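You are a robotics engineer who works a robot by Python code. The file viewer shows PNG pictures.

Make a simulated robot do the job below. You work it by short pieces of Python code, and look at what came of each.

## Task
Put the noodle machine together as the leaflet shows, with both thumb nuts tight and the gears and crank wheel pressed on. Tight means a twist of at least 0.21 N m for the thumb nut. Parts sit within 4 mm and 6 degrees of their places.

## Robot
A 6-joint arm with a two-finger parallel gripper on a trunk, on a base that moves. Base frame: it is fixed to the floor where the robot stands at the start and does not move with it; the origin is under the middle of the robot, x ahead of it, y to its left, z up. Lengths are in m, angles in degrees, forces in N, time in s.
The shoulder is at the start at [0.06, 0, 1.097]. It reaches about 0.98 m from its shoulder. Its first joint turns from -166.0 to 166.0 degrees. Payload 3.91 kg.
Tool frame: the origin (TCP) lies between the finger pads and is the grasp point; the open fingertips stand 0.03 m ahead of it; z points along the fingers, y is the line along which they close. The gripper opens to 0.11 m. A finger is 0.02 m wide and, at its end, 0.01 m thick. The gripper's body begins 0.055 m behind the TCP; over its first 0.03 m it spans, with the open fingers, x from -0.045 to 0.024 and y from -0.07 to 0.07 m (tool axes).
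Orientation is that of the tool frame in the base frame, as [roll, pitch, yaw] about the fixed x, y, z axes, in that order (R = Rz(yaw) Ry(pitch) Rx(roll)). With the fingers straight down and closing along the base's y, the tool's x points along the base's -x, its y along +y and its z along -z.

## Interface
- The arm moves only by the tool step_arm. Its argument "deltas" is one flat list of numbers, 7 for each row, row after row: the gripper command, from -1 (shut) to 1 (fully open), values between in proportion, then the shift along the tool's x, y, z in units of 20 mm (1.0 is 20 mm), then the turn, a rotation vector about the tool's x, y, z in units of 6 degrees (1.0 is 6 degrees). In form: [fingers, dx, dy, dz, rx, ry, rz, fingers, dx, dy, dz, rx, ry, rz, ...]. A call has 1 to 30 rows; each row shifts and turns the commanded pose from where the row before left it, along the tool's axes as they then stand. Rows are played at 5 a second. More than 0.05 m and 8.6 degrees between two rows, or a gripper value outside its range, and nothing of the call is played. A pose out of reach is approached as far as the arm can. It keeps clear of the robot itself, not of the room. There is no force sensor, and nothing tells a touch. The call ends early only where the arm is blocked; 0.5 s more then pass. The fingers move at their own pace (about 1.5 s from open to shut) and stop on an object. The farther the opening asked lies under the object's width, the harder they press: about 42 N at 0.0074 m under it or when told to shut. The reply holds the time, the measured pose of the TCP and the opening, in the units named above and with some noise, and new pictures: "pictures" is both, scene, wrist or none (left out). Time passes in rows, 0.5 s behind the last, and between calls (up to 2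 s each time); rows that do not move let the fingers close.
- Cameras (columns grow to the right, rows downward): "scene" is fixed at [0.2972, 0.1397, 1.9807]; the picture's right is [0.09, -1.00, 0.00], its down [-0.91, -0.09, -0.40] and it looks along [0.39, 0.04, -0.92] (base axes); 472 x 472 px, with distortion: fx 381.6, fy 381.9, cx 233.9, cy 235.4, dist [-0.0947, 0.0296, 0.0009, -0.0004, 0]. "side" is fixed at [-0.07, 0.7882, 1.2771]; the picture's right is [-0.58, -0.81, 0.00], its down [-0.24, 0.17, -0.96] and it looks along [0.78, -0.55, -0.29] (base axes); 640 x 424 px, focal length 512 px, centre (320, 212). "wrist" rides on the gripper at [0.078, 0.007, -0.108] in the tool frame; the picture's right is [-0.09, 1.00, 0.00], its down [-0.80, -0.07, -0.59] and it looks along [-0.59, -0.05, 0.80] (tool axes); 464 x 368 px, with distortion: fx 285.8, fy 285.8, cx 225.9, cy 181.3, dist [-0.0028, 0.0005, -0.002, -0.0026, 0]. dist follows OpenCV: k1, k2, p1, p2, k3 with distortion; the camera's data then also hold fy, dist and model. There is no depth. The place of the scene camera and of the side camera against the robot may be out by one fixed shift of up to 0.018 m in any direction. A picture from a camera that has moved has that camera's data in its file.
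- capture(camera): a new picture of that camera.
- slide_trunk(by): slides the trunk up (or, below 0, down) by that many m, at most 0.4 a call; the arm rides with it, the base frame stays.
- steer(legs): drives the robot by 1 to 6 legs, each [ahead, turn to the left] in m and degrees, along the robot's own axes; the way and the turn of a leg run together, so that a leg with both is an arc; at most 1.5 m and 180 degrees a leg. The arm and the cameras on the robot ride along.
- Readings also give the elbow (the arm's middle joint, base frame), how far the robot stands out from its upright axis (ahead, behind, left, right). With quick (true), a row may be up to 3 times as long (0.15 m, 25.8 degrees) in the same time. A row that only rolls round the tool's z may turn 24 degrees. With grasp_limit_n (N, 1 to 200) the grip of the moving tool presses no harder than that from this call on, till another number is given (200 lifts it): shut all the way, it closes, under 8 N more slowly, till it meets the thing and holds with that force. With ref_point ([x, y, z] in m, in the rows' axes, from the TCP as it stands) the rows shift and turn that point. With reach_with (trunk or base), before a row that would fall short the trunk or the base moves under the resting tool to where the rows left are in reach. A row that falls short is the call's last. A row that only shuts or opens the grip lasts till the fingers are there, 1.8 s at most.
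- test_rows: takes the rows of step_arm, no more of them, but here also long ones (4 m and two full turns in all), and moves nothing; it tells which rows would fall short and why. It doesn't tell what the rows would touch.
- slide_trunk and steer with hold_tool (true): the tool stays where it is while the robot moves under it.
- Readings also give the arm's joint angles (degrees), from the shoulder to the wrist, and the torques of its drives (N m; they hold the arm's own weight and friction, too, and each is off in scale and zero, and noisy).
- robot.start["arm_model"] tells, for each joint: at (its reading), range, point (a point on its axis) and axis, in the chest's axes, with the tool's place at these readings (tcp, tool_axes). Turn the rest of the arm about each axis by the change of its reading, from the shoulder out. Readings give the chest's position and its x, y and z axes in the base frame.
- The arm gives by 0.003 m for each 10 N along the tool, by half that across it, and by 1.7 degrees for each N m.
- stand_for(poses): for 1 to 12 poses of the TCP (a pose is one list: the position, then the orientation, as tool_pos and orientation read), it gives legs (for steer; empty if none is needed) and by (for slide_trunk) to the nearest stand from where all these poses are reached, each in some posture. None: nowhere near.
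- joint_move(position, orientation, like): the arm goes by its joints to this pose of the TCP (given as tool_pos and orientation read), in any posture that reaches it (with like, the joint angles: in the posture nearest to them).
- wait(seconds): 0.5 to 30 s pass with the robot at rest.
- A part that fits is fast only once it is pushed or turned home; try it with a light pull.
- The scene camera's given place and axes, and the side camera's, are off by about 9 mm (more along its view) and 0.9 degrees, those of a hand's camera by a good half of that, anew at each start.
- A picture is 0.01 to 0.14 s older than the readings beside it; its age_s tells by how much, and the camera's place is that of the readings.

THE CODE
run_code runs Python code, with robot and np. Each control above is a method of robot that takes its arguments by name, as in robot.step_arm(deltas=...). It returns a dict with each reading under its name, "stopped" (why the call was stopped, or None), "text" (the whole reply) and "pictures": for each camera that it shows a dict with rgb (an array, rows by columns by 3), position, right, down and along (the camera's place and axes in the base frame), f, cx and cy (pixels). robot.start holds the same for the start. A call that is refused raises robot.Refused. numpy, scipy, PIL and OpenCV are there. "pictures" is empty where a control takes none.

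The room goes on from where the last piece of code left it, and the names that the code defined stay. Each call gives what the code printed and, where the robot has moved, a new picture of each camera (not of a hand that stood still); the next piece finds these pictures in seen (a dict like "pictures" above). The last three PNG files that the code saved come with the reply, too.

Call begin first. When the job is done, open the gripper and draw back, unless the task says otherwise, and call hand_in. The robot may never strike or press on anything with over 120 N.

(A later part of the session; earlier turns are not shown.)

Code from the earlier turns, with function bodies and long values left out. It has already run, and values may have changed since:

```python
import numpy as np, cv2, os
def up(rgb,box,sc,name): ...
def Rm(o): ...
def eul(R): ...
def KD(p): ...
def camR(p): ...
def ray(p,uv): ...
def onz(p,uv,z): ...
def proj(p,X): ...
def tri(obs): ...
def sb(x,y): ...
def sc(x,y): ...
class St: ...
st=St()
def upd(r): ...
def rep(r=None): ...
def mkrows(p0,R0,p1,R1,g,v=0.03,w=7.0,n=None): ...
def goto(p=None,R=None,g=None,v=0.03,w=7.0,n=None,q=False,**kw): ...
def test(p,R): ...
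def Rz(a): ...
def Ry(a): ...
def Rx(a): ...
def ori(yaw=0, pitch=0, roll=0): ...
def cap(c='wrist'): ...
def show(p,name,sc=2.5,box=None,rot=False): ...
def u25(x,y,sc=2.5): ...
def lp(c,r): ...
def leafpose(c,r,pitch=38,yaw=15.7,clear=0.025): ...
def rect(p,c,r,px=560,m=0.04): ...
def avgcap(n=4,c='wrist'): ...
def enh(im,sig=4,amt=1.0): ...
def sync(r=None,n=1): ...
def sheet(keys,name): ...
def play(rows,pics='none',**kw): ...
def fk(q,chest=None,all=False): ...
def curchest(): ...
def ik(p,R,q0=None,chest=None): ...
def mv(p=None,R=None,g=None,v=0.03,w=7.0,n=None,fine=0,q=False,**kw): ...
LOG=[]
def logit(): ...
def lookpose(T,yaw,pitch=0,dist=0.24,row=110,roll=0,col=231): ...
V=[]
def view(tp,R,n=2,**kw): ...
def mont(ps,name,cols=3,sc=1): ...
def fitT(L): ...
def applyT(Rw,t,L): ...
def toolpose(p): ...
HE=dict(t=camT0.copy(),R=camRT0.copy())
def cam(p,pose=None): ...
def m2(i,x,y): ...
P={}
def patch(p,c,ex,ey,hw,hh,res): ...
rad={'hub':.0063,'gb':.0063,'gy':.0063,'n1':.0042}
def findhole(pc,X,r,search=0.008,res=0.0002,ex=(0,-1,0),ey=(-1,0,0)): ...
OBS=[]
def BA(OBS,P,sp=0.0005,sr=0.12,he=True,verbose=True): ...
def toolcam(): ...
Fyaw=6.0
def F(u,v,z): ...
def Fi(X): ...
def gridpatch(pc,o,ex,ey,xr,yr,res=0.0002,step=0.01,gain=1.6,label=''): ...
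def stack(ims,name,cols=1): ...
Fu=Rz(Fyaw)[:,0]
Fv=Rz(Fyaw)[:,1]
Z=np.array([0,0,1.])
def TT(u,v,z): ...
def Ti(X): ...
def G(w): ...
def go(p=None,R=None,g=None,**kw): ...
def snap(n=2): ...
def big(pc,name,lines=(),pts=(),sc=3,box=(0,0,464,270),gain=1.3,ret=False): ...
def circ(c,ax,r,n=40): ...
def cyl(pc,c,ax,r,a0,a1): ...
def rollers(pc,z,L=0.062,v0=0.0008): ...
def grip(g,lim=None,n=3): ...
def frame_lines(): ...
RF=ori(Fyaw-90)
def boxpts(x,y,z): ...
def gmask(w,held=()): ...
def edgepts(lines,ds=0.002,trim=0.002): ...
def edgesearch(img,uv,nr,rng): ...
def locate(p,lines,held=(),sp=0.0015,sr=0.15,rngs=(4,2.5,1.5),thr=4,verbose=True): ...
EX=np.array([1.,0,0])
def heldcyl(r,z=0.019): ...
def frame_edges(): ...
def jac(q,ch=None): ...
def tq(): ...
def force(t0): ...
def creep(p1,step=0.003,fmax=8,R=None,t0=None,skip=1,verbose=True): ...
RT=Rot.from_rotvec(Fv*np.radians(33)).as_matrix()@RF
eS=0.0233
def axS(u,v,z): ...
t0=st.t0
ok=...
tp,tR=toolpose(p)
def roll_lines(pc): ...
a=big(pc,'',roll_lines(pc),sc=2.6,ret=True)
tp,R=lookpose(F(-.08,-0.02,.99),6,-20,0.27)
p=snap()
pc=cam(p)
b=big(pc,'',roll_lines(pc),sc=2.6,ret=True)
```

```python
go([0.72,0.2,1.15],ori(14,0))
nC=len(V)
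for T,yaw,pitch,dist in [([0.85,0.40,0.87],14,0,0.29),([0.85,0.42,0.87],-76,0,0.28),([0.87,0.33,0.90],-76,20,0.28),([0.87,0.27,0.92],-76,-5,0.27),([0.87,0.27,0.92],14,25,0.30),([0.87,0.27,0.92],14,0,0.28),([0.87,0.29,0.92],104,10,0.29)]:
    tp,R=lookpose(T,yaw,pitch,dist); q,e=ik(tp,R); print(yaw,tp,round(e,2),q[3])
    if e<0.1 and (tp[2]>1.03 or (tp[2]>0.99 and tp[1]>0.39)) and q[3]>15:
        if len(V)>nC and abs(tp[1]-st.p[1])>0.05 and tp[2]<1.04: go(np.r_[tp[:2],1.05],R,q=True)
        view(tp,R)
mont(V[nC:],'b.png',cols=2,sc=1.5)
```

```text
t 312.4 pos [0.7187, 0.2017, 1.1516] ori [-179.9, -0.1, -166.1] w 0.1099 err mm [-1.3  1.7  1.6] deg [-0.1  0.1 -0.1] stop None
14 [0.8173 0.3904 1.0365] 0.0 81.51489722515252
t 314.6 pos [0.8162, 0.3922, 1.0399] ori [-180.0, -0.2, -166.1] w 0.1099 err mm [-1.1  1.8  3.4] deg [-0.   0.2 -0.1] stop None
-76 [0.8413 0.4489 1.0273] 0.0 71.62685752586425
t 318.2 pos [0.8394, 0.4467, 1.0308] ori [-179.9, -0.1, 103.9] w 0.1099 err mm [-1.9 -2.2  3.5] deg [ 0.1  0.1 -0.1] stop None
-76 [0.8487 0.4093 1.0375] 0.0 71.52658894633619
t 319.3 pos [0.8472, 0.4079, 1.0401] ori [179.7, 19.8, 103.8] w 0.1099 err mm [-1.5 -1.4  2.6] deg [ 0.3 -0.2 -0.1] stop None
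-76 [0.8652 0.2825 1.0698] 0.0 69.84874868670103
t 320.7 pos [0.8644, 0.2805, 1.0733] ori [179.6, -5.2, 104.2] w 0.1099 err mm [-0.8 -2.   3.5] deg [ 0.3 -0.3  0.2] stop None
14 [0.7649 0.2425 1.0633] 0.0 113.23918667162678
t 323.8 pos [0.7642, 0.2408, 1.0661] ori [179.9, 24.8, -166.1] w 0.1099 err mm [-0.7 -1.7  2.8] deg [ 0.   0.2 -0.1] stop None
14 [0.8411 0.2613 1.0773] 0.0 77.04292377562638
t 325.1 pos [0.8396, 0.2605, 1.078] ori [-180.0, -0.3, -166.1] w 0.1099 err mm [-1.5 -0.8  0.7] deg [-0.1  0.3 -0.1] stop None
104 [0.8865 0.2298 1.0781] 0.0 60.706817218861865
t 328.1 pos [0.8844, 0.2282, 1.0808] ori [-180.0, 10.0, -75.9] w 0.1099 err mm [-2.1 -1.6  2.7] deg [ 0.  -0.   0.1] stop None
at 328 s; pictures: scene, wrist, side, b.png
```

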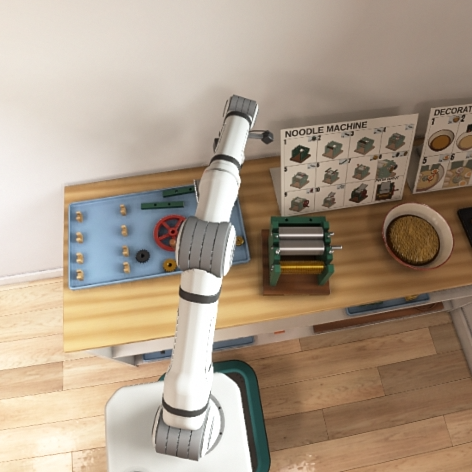

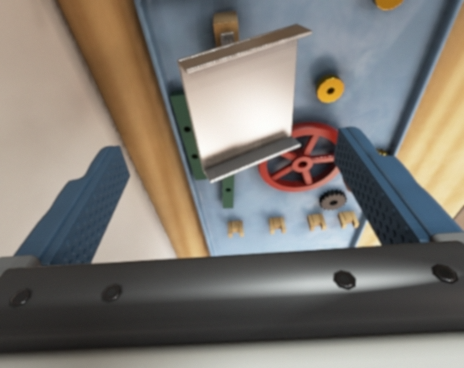

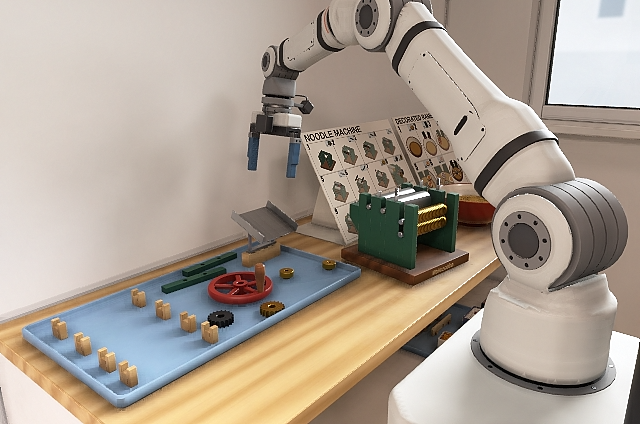

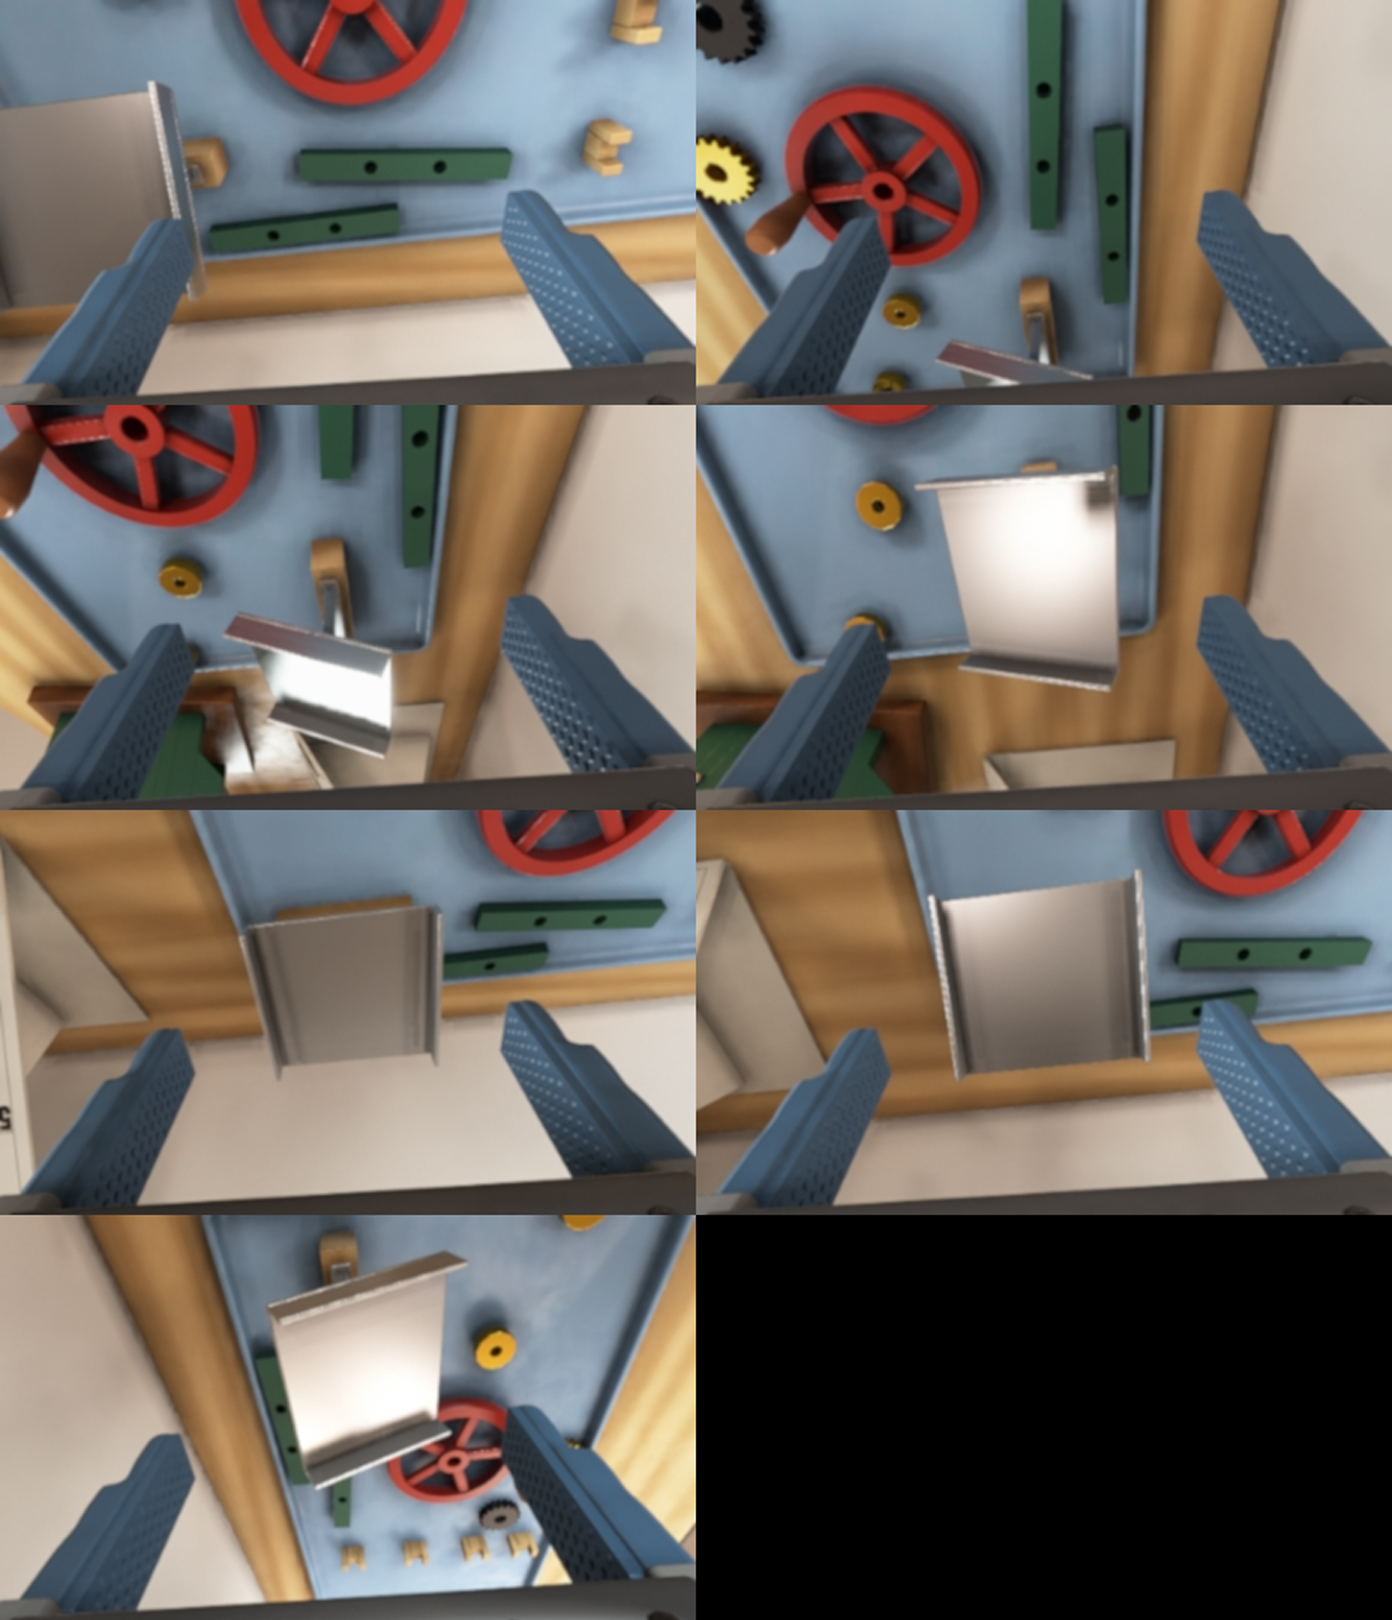

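```python
def refit(n,rot=True):
    L=LOG[-n:]
    if rot: Rw,tw=fitT(L)
    else:
        Rw=np.eye(3); tw=np.mean([l['mp']-l['cp'] for l in L],0); print('shift',tw*1e3)
    applyT(Rw,tw,L)
print([ (i,np.round((l['mp']-l['cp'])*1e3,1).tolist()) for i,l in enumerate(LOG)][-24:])
refit(14)
def addholes(i,ks,search=0.004,thr=0.8):
    for k in ks:
        pc=cam(V[i]); uv=proj(pc,P[k])[0]
        if not(10<uv[0]<454 and 8<uv[1]<245) or gmask(V[i].get('w',.11))[int(uv[1]),int(uv[0])]: continue
        X,sc_=findhole(pc,P[k],rad.get(k,0.0043),search=search)
        if sc_>thr: OBS.append((i,k,proj(pc,X)[0],1.0 if k[0]!='n' else 0.6)); print(i,k,np.round((X-P[k])*1e3,1),round(float(sc_),2))
for i,ks in zip(range(nC,nC+7),[['c1a','c1b','c2a','c2b'],['c1a','c1b','c2a','c2b','hub','gy','n1'],['c2a','c2b','hub','n1'],['c2a','n1'],['c1a','c1b','c2b'],['c1a','c1b','c2b'],['c2a','c2b','hub','n1','c1b']]): addholes(i,ks)
BA(OBS,P)
def m3(i,x,y): return ((x-696*(i%2)+.5)/1.5-.5,(y-405*(i//2)+.5)/1.5-.5)
init={'fFL':[(0,152,82),(3,917,487),(5,1137,872),(2,225,634)],'fBL':[(0,193,298),(3,1113,468),(5,1148,1060),(6,317,1486),(4,438,1066)],'fBR':[(3,1110,689),(5,960,1078),(6,269,1308),(4,279,1078)],'fFR':[(3,962,668),(5,932,897),(6,466,1264),(4,241,937)]}
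for k,o in init.items():
    P[k],e=tri([(cam(V[nC+i]),m3(i,x,y)) for i,x,y in o]); print(k,P[k],Ti(P[k]),np.round(e,4))
for k in ['c1a','c1b','c2a','c2b']: print(k,Ti(P[k]))
```

```text
[(92, [-1.1, -0.2, 2.8]), (93, [-0.2, -0.4, 3.3]), (94, [-2.3, -1.0, 1.0]), (95, [-1.2, -1.4, 1.5]), (96, [-1.9, -0.3, 2.6]), (97, [-1.9, -0.3, 2.6]), (98, [-2.4, 0.0, 2.0]), (99, [-1.8, -0.4, 4.5]), (100, [-1.6, -0.4, 3.0]), (101, [-3.7, -0.8, 1.3]), (102, [-3.2, -0.9, 2.3]), (103, [-1.8, -1.0, 2.6]), (104, [-1.8, -1.0, 2.6]), (105, [-0.8, -1.9, 3.9]), (106, [-0.8, -1.9, 3.9]), (107, [-1.3, 1.7, 1.6]), (108, [-1.1, 1.8, 3.4]), (109, [-1.4, -0.7, 2.1]), (110, [-1.9, -2.2, 3.5]), (111, [-1.5, -1.4, 2.6]), (112, [-0.8, -2.0, 3.5]), (113, [-0.7, -1.7, 2.8]), (114, [-1.5, -0.8, 0.7]), (115, [-2.1, -1.6, 2.7])]
rot [ 0.0307  0.025  -0.0094] shift [-1.4653 -0.9745  2.7226] rms mm [0.6348 1.2018 0.8672] deg [0.1221 0.1656 0.1487]
51 c1a [-0.5 -0.7  0. ] 0.98
51 c1b [-0.7 -0.5  0. ] 0.99
51 c2a [-0.9 -0.5  0. ] 0.98
51 c2b [-0.3 -0.7  0. ] 0.98
52 c1a [-0.5  0.5  0. ] 0.99
52 c1b [-0.3  0.7  0. ] 0.99
52 c2a [-0.9 -0.3  0. ] 0.97
52 c2b [-0.1  0.3  0. ] 0.98
52 hub [-1.1  0.1  0. ] 0.98
52 gy [-1.9 -0.3  0. ] 0.98
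52 n1 [-0.7 -0.5  0. ] 0.91
53 c2a [-0.3 -1.7  0. ] 0.98
53 c2b [ 0.3 -0.9  0. ] 0.99
53 hub [-0.7 -0.9  0. ] 0.99
53 n1 [-0.7 -1.9  0. ] 0.92
54 n1 [-0.3  2.9  0. ] 0.98
55 c1a [-0.5 -0.3  0. ] 0.97
55 c1b [-0.7  0.1  0. ] 0.97
55 c2b [-0.5 -0.1  0. ] 0.96
56 c1a [0.5 0.9 0. ] 0.99
56 c1b [0.3 1.1 0. ] 0.98
57 c2a [-0.9  1.5  0. ] 0.96
57 c2b [0.3 0.9 0. ] 0.93
57 hub [-1.5  1.5  0. ] 0.96
57 n1 [-1.3  1.1  0. ] 0.98
57 c1b [-0.3  0.9  0. ] 0.95
px rms 0.12045529619704068 HE dt [-0.1971 -2.8144  6.9319] +- [0.375  0.3337 0.7661] dR [-0.2378  0.3809  0.0618] +- [0.0686 0.0646 0.0664]
pose dev rms mm [0.1745 0.305  0.3207] deg [0.0558 0.0421 0.0459]
bhL [0.778  0.0434 0.9802] [0.33 0.25 0.73]
bhR [ 0.7853 -0.0262  0.9803] [0.36 0.24 0.75]
c1a [0.8486 0.4165 0.8716] [0.25 0.23 0.74]
c1b [0.8412 0.4618 0.8715] [0.28 0.27 0.76]
c2a [0.9115 0.3564 0.8716] [0.34 0.3  0.76]
c2b [0.8982 0.4004 0.8714] [0.32 0.26 0.74]
gb [0.6634 0.4687 0.8709] [0.32 0.32 0.8 ]
gy [0.6429 0.379  0.8703] [0.34 0.27 0.8 ]
hub [0.7496 0.3865 0.8785] [0.18 0.19 0.72]
n1 [0.7565 0.277  0.8752] [0.22 0.27 0.74]
n2 [0.7416 0.1774 0.8763] [1.   1.27 2.16]
fFL [0.7973 0.3054 0.9421] [ 0.1177 -0.3155  0.9421] [0.0005 0.0005 0.0005 0.0002]
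fBL [0.884  0.3308 0.9815] [ 0.2081 -0.3138  0.9815] [0.0021 0.0039 0.0009 0.002  0.0007]
fBR [0.9156 0.2253 0.9782] [ 0.2107 -0.4239  0.9782] [0.0019 0.0016 0.0023 0.0019]
fFR [0.8262 0.2023 0.9429] [ 0.1184 -0.4225  0.9429] [0.0014 0.0004 0.0012 0.0007]
c1a [ 0.1965 -0.2218  0.8716]
c1b [ 0.2014 -0.1762  0.8715]
c2a [ 0.2413 -0.2964  0.8716]
c2b [ 0.2401 -0.2504  0.8714]
at 328 s; pictures: none, as the robot has not moved
```

```python
camT=HE['t'].copy(); camRT=HE['R'].copy()
def capframe(n):
    a,b=P[n+'a'],P[n+'b']; c=(a+b)/2; d=b-a; d[2]=0; d/=np.linalg.norm(d); return c,d,np.cross(d,Z),np.degrees(np.arctan2(d[1],d[0]))
ims=[]
for n,vs in(('c1',(nC,nC+1,5)),('c2',(nC,nC+1,4))):
    c,d,e,yaw=capframe(n); print(n,c,yaw)
    for i in vs: ims.append(gridpatch(cam(V[i]),c,d,e,(0.09,-0.09),(0.028,-0.02),res=0.0002,label=n+' '+str(i),gain=1.3))
stack(ims,'a.png',1)
```

```text
c1 [0.8449 0.4391 0.8715] 99.27390751706518
c2 [0.9048 0.3784 0.8715] 106.73566177532534
at 328 s; pictures: a.png
```

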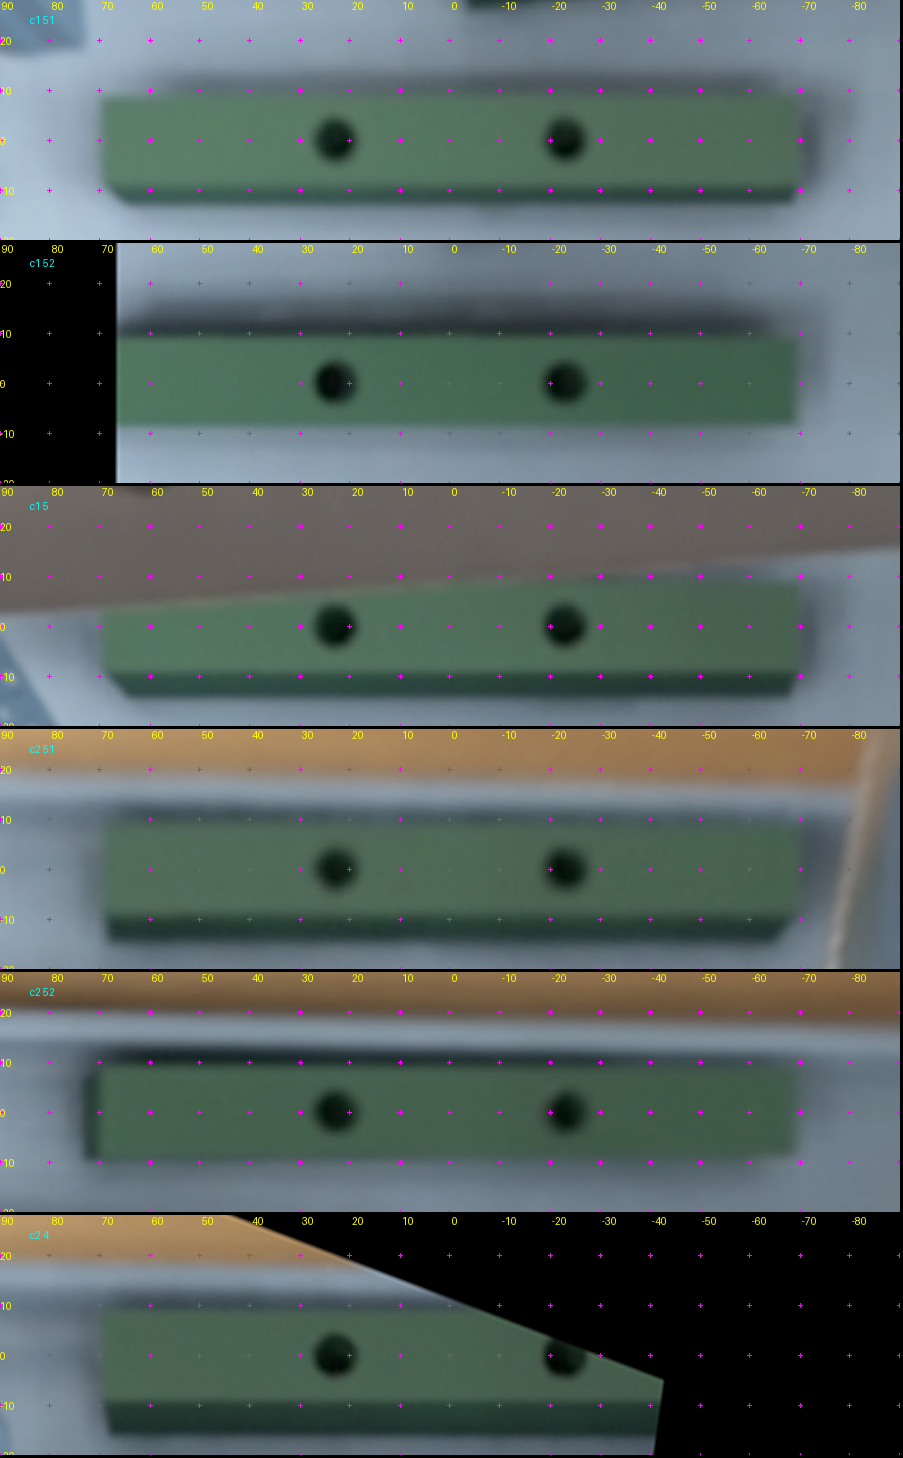

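```python
for n,i,edge in(('c1',nC,-12.8),('c1',5,-14.3),('c2',nC,-14.2),('c2',4,-16.0)):
    c,d,e,yaw=capframe(n); r_=cam(V[i])['position']-c; ec=r_@e*1e3; h=r_[2]*1e3
    print(n,i,'thick',h*(-9-ec)/(edge-ec)-h)
c,d,e,yaw=capframe('c1'); Rc1=ori(yaw-180)
go([0.84,0.36,1.09],ori(14),G(0.034),q=True); go(c+[0,0,0.16],Rc1,q=True); go(c+[0,0,0.05],v=0.02)
def cap_lines(c,d,th=0.012):
    c=np.array(c);e=np.cross(d,Z) if abs(d[2])<.5 else None
    return [[c+d*a+e*b for a,b in[(.07,.009),(.07,-.009),(-.07,-.009),(-.07,.009),(.07,.009)]],circ(c+d*.023,Z,.0045),circ(c-d*.023,Z,.0045)]
p=snap(); pc=cam(p); big(pc,'a.png',cap_lines(c,d),sc=3)
def holes_in_tool(p,guess,r=0.0043,search=0.004):
    tc=dict(toolcam(),rgb=p['rgb']); return [findhole(tc,g,r,search=search,res=0.0001,ex=(1,0,0),ey=(0,1,0)) for g in guess]
tp,tR=toolpose(p); print(holes_in_tool(p,[tR.T@(P[k]-tp) for k in('c1a','c1b')]), [tR.T@(P[k]-tp) for k in('c1a','c1b')])
```

```text
c1 51 thick 10.176183146159701
c1 5 thick 10.80334273385921
c2 51 thick 9.738163291206092
c2 4 thick 11.069839268465529
t 335.9 pos [0.8467, 0.4391, 0.9203] ori [-179.9, -0.2, 99.0] w 0.0336 err mm [ 1.8 -0.  -1.2] deg [ 0.2  0.1 -0.3] stop None
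[(array([-0.0235, -0.0017,  0.0492]), np.float32(0.99211603)), (array([ 0.0229, -0.002 ,  0.0494]), np.float32(0.9846135))] [array([-0.0231, -0.0009,  0.0492]), array([ 0.0228, -0.0011,  0.0494])]
at 336 s; pictures: scene, wrist, side, a.png
```

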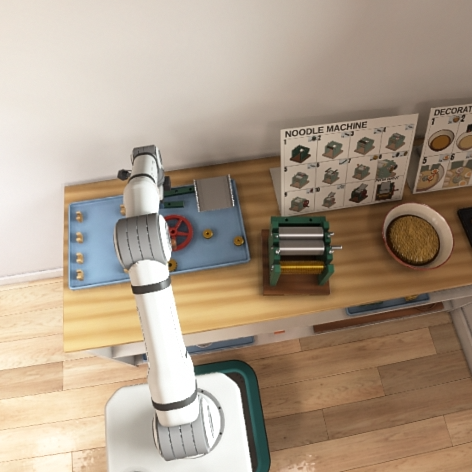

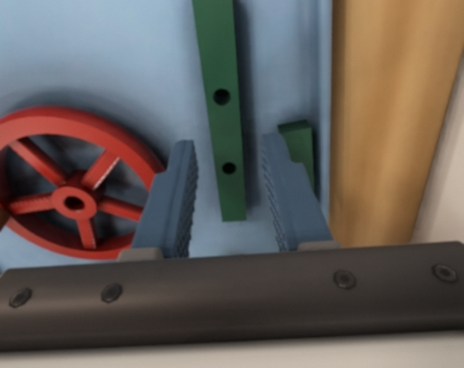

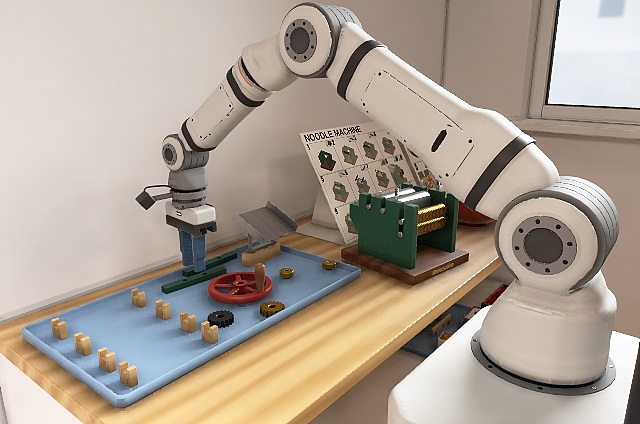

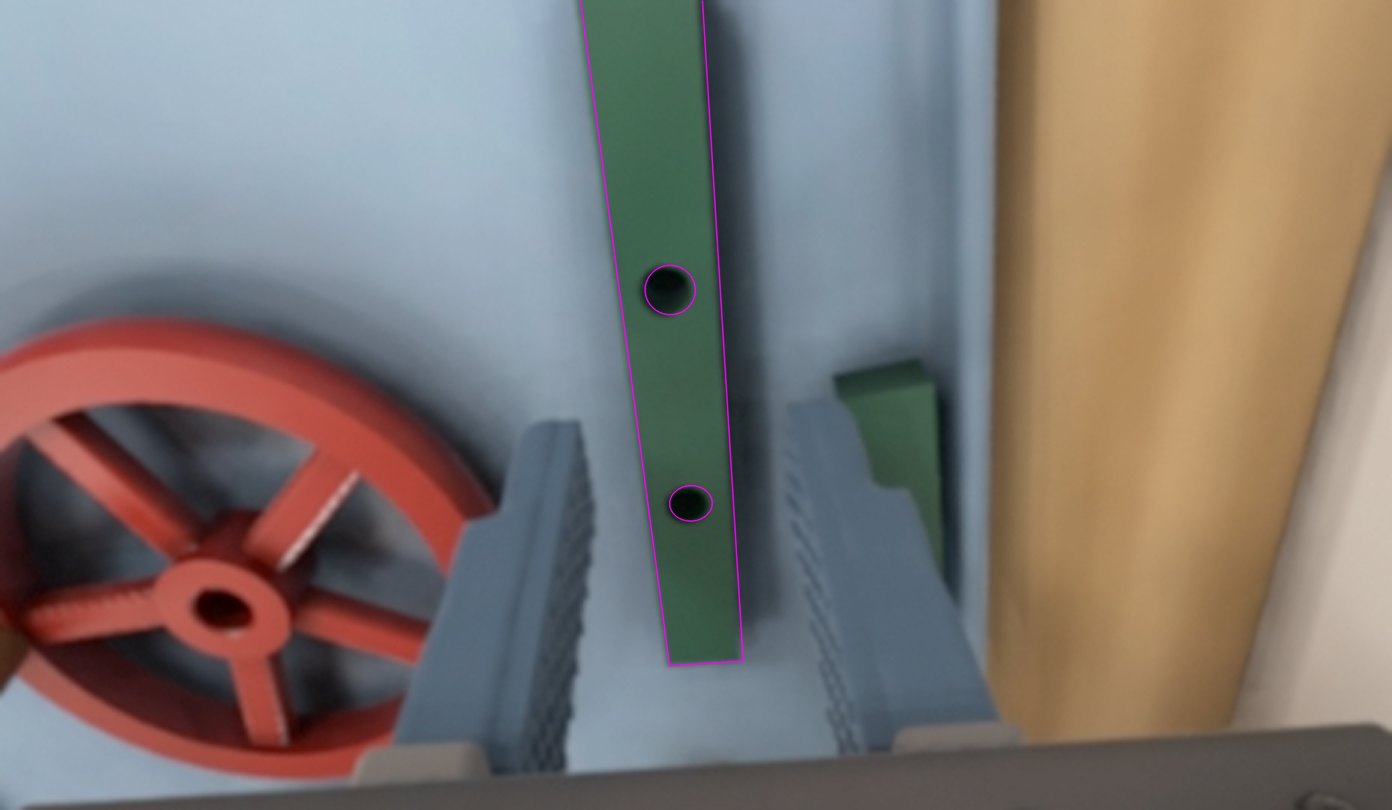

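```python
go(st.p+st.R@[-0.0003,-0.0018,0.018],v=0.008)
creep(st.p+[0,0,-0.0095],0.002,fmax=4)
grip(-1)
go(st.p+[0,0,0.02],v=0.007); go(st.p+[0,0,0.06],v=0.02,q=True)
p=snap(3); H=holes_in_tool(p,[[0.023,0,0.022],[-0.023,0,0.022]]); print(H)
tc=dict(toolcam(),rgb=p['rgb']); big(tc,'a.png',cap_lines([0,0,0.022],EX),sc=3)
```

```text
t 336.8 pos [0.8437, 0.4384, 0.9017] ori [-179.9, -0.2, 99.0] w 0.0336 err mm [ 0.5 -0.2 -1.8] deg [ 0.2  0.1 -0.3] stop None
cmd [106.  421.1 901.6] meas-cmd [ 1.7 -0.5 -0.6] F [0. 0. 0.] M [0. 0. 0.] w 0.0336
cmd [106.  421.1 899.7] meas-cmd [ 2.3 -0.5 -1.5] F [-0.3 -0.1  0.2] M [ 0.01 -0.05  0.02] w 0.0336
cmd [106.  421.1 897.8] meas-cmd [ 2.2 -0.3 -0.3] F [ 0.2 -0.2  0.2] M [0.08 0.14 0.07] w 0.0336
cmd [106.  421.1 895.9] meas-cmd [ 1.1  0.3 -0.4] F [ 0.8  0.4 -0.4] M [-0.05  0.14  0.03] w 0.0336
cmd [106.  421.1 894. ] meas-cmd [ 1.6  0.3 -1.1] F [ 0.1 -0.1  0.2] M [ 0.01 -0.03  0.01] w 0.0336
t 340.7 pos [0.8447, 0.439, 0.8929] ori [-179.9, -0.2, 99.0] w 0.0173 err mm [ 1.5  0.4 -1.1] deg [ 0.2  0.1 -0.3] stop None
t 341.8 pos [0.8446, 0.4377, 0.9147] ori [-179.9, -0.2, 99.0] w 0.0172 err mm [ 1.4 -0.9  0.7] deg [ 0.2  0.1 -0.3] stop None
[(array([ 0.0216, -0.0044,  0.022 ]), np.float32(0.48870564)), (array([-0.0221, -0.0002,  0.022 ]), np.float32(0.99281687))]
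at 343 s; pictures: scene, wrist, side, a.png
```

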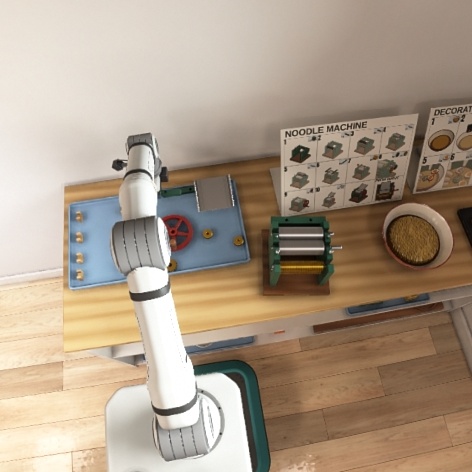

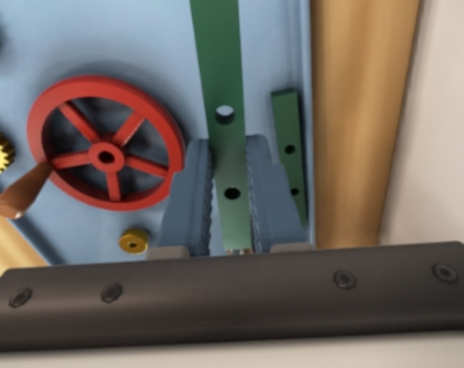

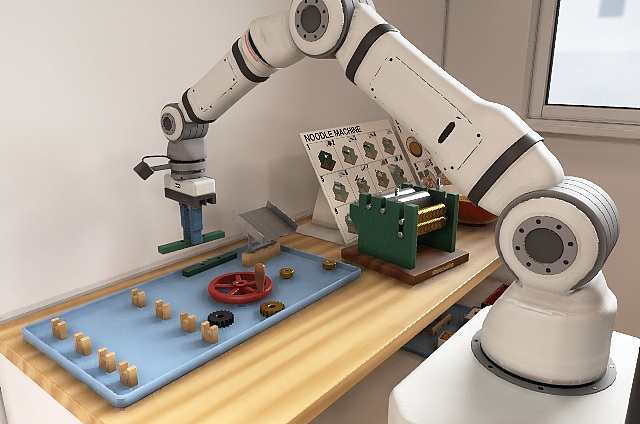

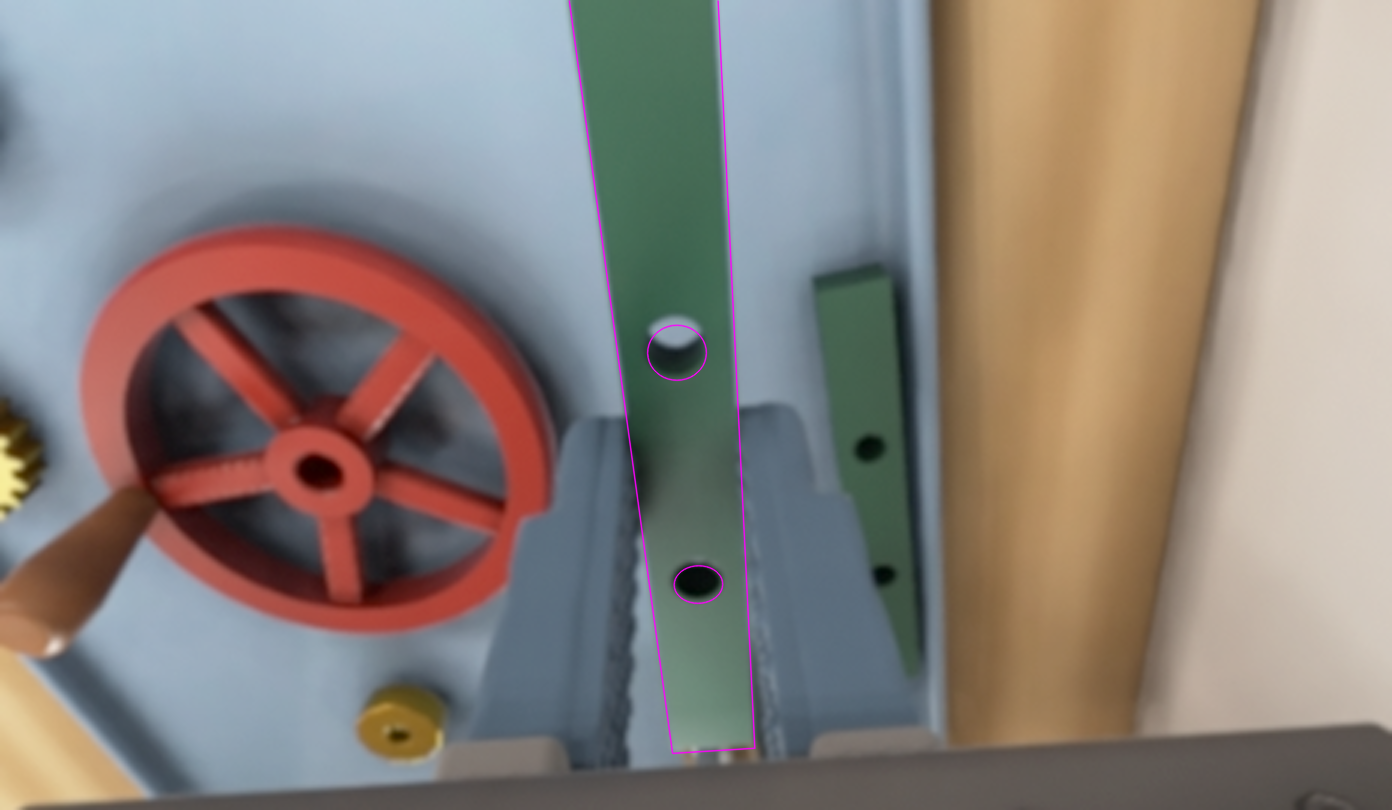

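```python
R6=ori(Fyaw)
capT=np.array([0.0012,-0.0002,0.0215]) # cap top centre in tool
def cappose(u,v,zb): return F(u,v,zb+0.010)-R6@capT
go(st.p+[0,0,0.13],v=0.03,q=True)
go(cappose(-.0915,-.072,1.085),R6)
go(cappose(-.0915,-.072,1.040),v=0.012)
p=snap(); pc=cam(p); tp,tR=toolpose(p)
big(pc,'a.png',frame_lines()+[(L,(0,255,255)) for L in cap_lines(tp+tR@capT,tR[:,0])]); print(Fi(tp+tR@capT),Fi(st.p+st.R@capT))
```

```text
t 348.4 pos [0.6988, -0.0714, 1.1148] ori [-179.6, 0.1, -174.0] w 0.0172 err mm [-0.7  0.7 -1.7] deg [-0.4 -0.1 -0. ] stop None
t 349.6 pos [0.6997, -0.0734, 1.0716] ori [-179.6, 0.0, -174.0] w 0.0173 err mm [ 0.2 -1.3  0.1] deg [-0.4 -0.   0. ] stop None
[-0.0914 -0.0722  1.0503] [-0.0915 -0.072   1.05  ]
at 350 s; pictures: scene, wrist, side, a.png
```

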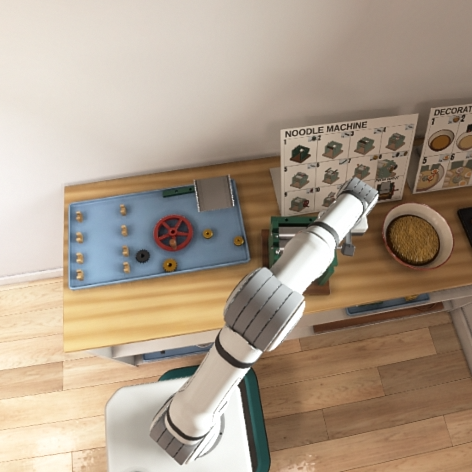

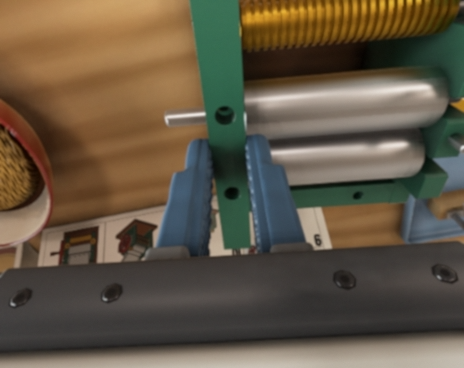

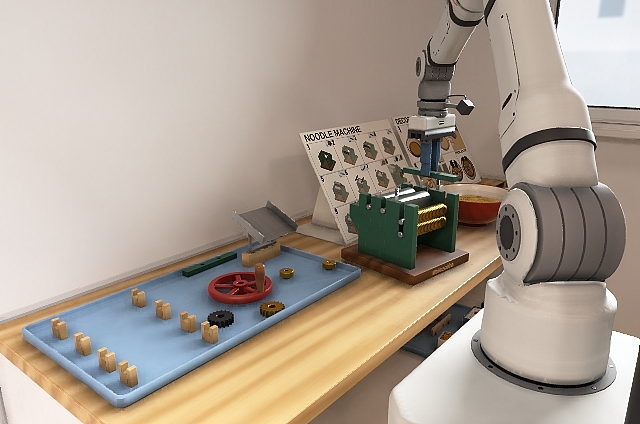

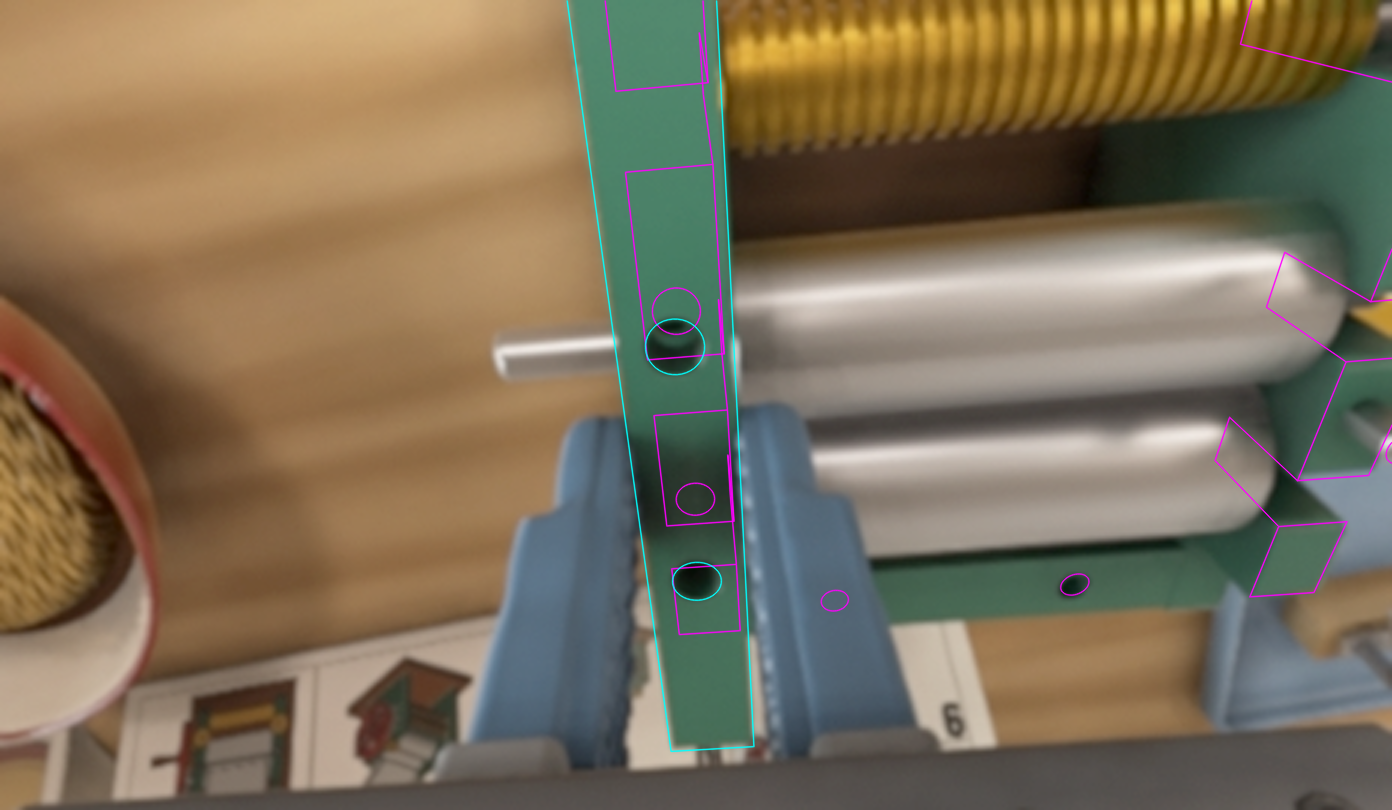

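```python
ok=creep(cappose(-.0915,-.072,1.018),0.0015,fmax=4); t0=st.t0
p=snap(); pc=cam(p); tp,tR=toolpose(p)
big(pc,'a.png',frame_lines()+[(L,(0,255,255)) for L in cap_lines(tp+tR@capT,tR[:,0])]); print(Fi(tp+tR@capT),Fi(st.p+st.R@capT))
```

```text
cmd [ -90.3  -71.8 1070. ] meas-cmd [0.8 0.8 0.6] F [0. 0. 0.] M [0. 0. 0.] w 0.0172
cmd [ -90.3  -71.8 1068.6] meas-cmd [0.6 0.3 0.2] F [ 2.1 -4.  -0.2] M [ 0.26  0.35 -0.01] w 0.0172
cmd [ -90.3  -71.8 1067.1] meas-cmd [ 0.2  0.2 -0.7] F [ 1.9 -3.9  0.1] M [0.1  0.41 0.02] w 0.0172
cmd [ -90.3  -71.8 1065.6] meas-cmd [-0.6  0.9 -0.7] F [ 1.9 -4.1  0. ] M [0.19 0.33 0.05] w 0.0172
cmd [ -90.3  -71.8 1064.2] meas-cmd [-0.6  0.1  0.8] F [ 1.7 -3.6 -0.4] M [ 0.02  0.31 -0.01] w 0.0172
cmd [ -90.3  -71.8 1062.7] meas-cmd [ 0.5 -0.2 -1.4] F [ 1.5 -3.3 -0.3] M [-0.    0.23  0.03] w 0.0172
cmd [ -90.3  -71.8 1061.2] meas-cmd [ 1.7 -0.1  0.3] F [ 2.3 -4.2  0.2] M [0.14 0.45 0.05] w 0.0172
cmd [ -90.3  -71.8 1059.8] meas-cmd [ 0.6 -0.2 -0.8] F [-0.7 -3.   0.4] M [ 0.   -0.11  0.07] w 0.0172
cmd [ -90.3  -71.8 1058.3] meas-cmd [-0.7 -0.6 -1. ] F [ 1.1 -3.1 -0.1] M [-0.07  0.24  0.05] w 0.0172
cmd [ -90.3  -71.8 1056.8] meas-cmd [ 0.4 -0.6 -1.5] F [ 0.9 -3.2  0.1] M [-0.01  0.15  0.08] w 0.0172
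cmd [ -90.3  -71.8 1055.4] meas-cmd [-0.4  2.2 -0.7] F [ 0.5 -1.2  0.7] M [-0.19  0.21  0.01] w 0.0172
cmd [ -90.3  -71.8 1053.9] meas-cmd [0.  0.1 0.4] F [ 1.5 -3.6 -0.3] M [0.05 0.13 0.  ] w 0.0172
cmd [ -90.3  -71.8 1052.4] meas-cmd [-0.2 -0.6 -0.3] F [ 2.2 -3.8  0.2] M [0.08 0.46 0.04] w 0.0172
cmd [ -90.3  -71.8 1051. ] meas-cmd [-0.   1.4 -0.7] F [ 1.4 -3.5 -0.3] M [0.03 0.07 0.08] w 0.0172
cmd [ -90.3  -71.8 1049.5] meas-cmd [-0.2  0.6 -0.5] F [ 2.1 -1.2 -0.6] M [-0.    0.39  0.  ] w 0.0172
[-0.0917 -0.0717  1.0283] [-0.0915 -0.072   1.028 ]
at 357 s; pictures: scene, wrist, side, a.png
```

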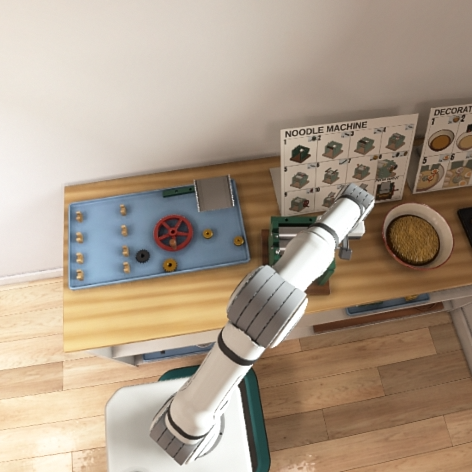

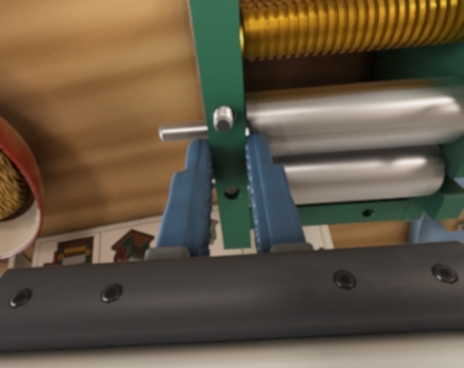

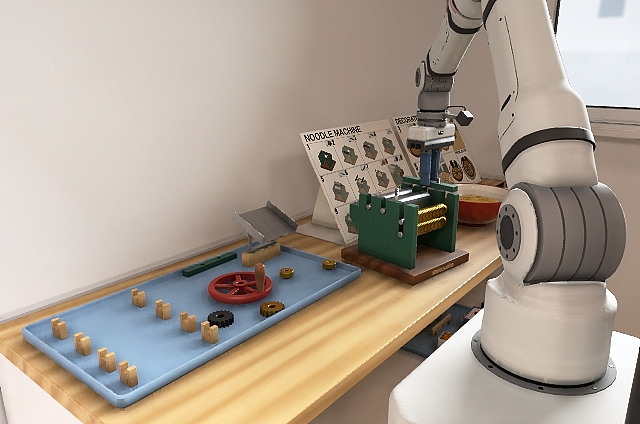

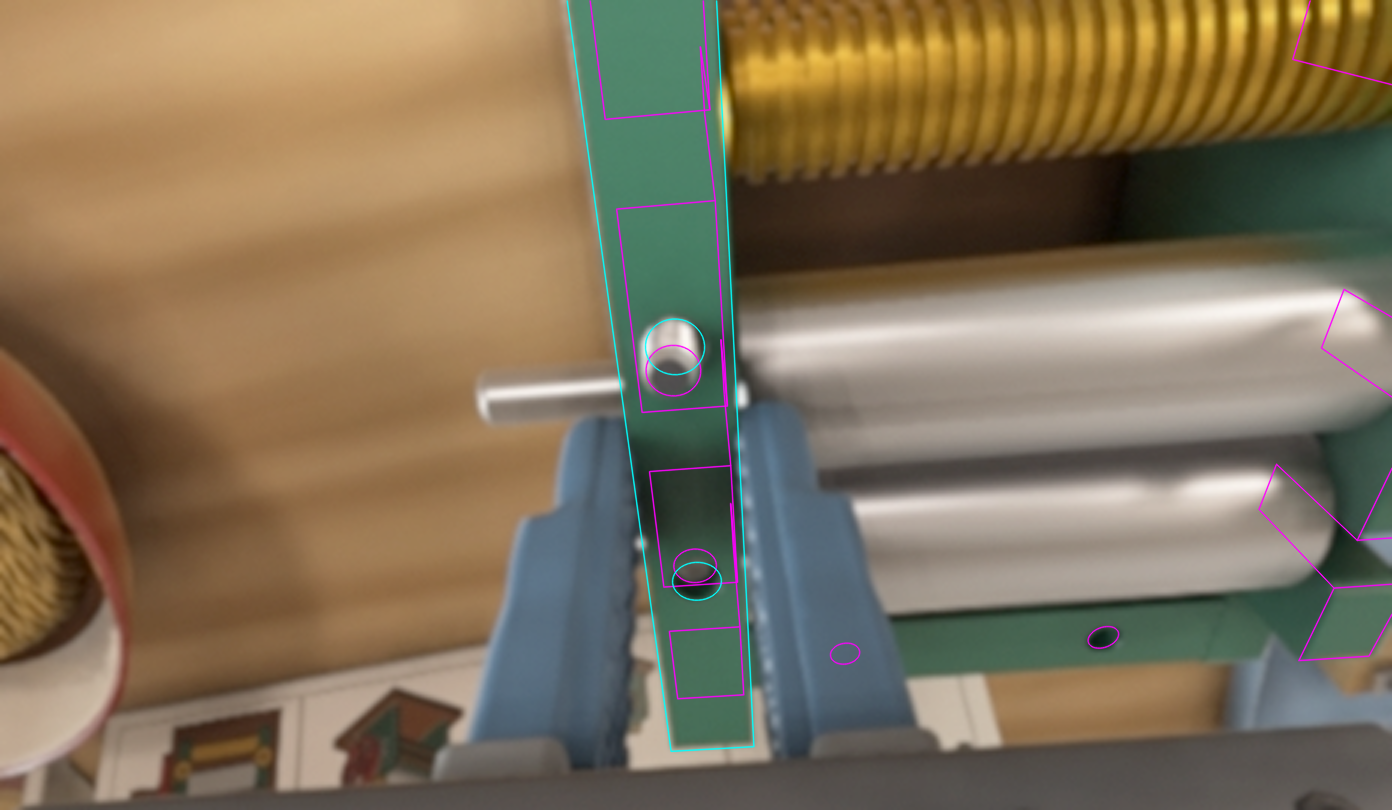

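```python
ok=creep(cappose(-.0915,-.072,1.005),0.0013,fmax=4.5,t0=t0)
p=snap(); pc=cam(p); a=big(pc,'',frame_lines(),sc=2.5,ret=True)
go(st.p+[0,0,0.001],n=1,q=True); grip(G(0.030))
go(st.p+[0,0,0.03],v=0.01,q=True); go(st.p+[0,0,0.05],v=0.03,q=True)
p=snap(); pc=cam(p); b=big(pc,'',cap_lines(F(-.0915,-.072,1.0195),Fu),sc=2.5,ret=True); stack([a,b],'a.png')
```

```text
cmd [ -90.3  -71.8 1048.2] meas-cmd [ 1.2 -0.3  0.1] F [ 1.7 -3.2  0. ] M [0.03 0.19 0.04] w 0.0172
cmd [ -90.3  -71.8 1046.9] meas-cmd [ 0.1 -0.3 -2. ] F [ 1.3 -3.  -0.2] M [-0.05  0.22  0.06] w 0.0172
cmd [ -90.3  -71.8 1045.6] meas-cmd [-0.3 -0.1 -0.8] F [ 1.  -3.   0.2] M [-0.01  0.16  0.06] w 0.0172
cmd [ -90.3  -71.8 1044.3] meas-cmd [-0.3 -0.2  0.2] F [ 1.9 -3.1 -1. ] M [-0.07  0.34  0.05] w 0.0172
cmd [ -90.3  -71.8 1043. ] meas-cmd [-0.3 -0.2  1.5] F [ 0.1 -3.3 -5.4] M [ 0.06 -0.38  0.1 ] w 0.0172
contact
t 360.8 pos [0.6983, -0.0717, 1.044] ori [-179.8, 0.0, -174.0] w 0.0305 err mm [-1.2  0.4  0. ] deg [-0.2 -0.   0. ] stop None
at 363 s; pictures: scene, wrist, side, a.png
```

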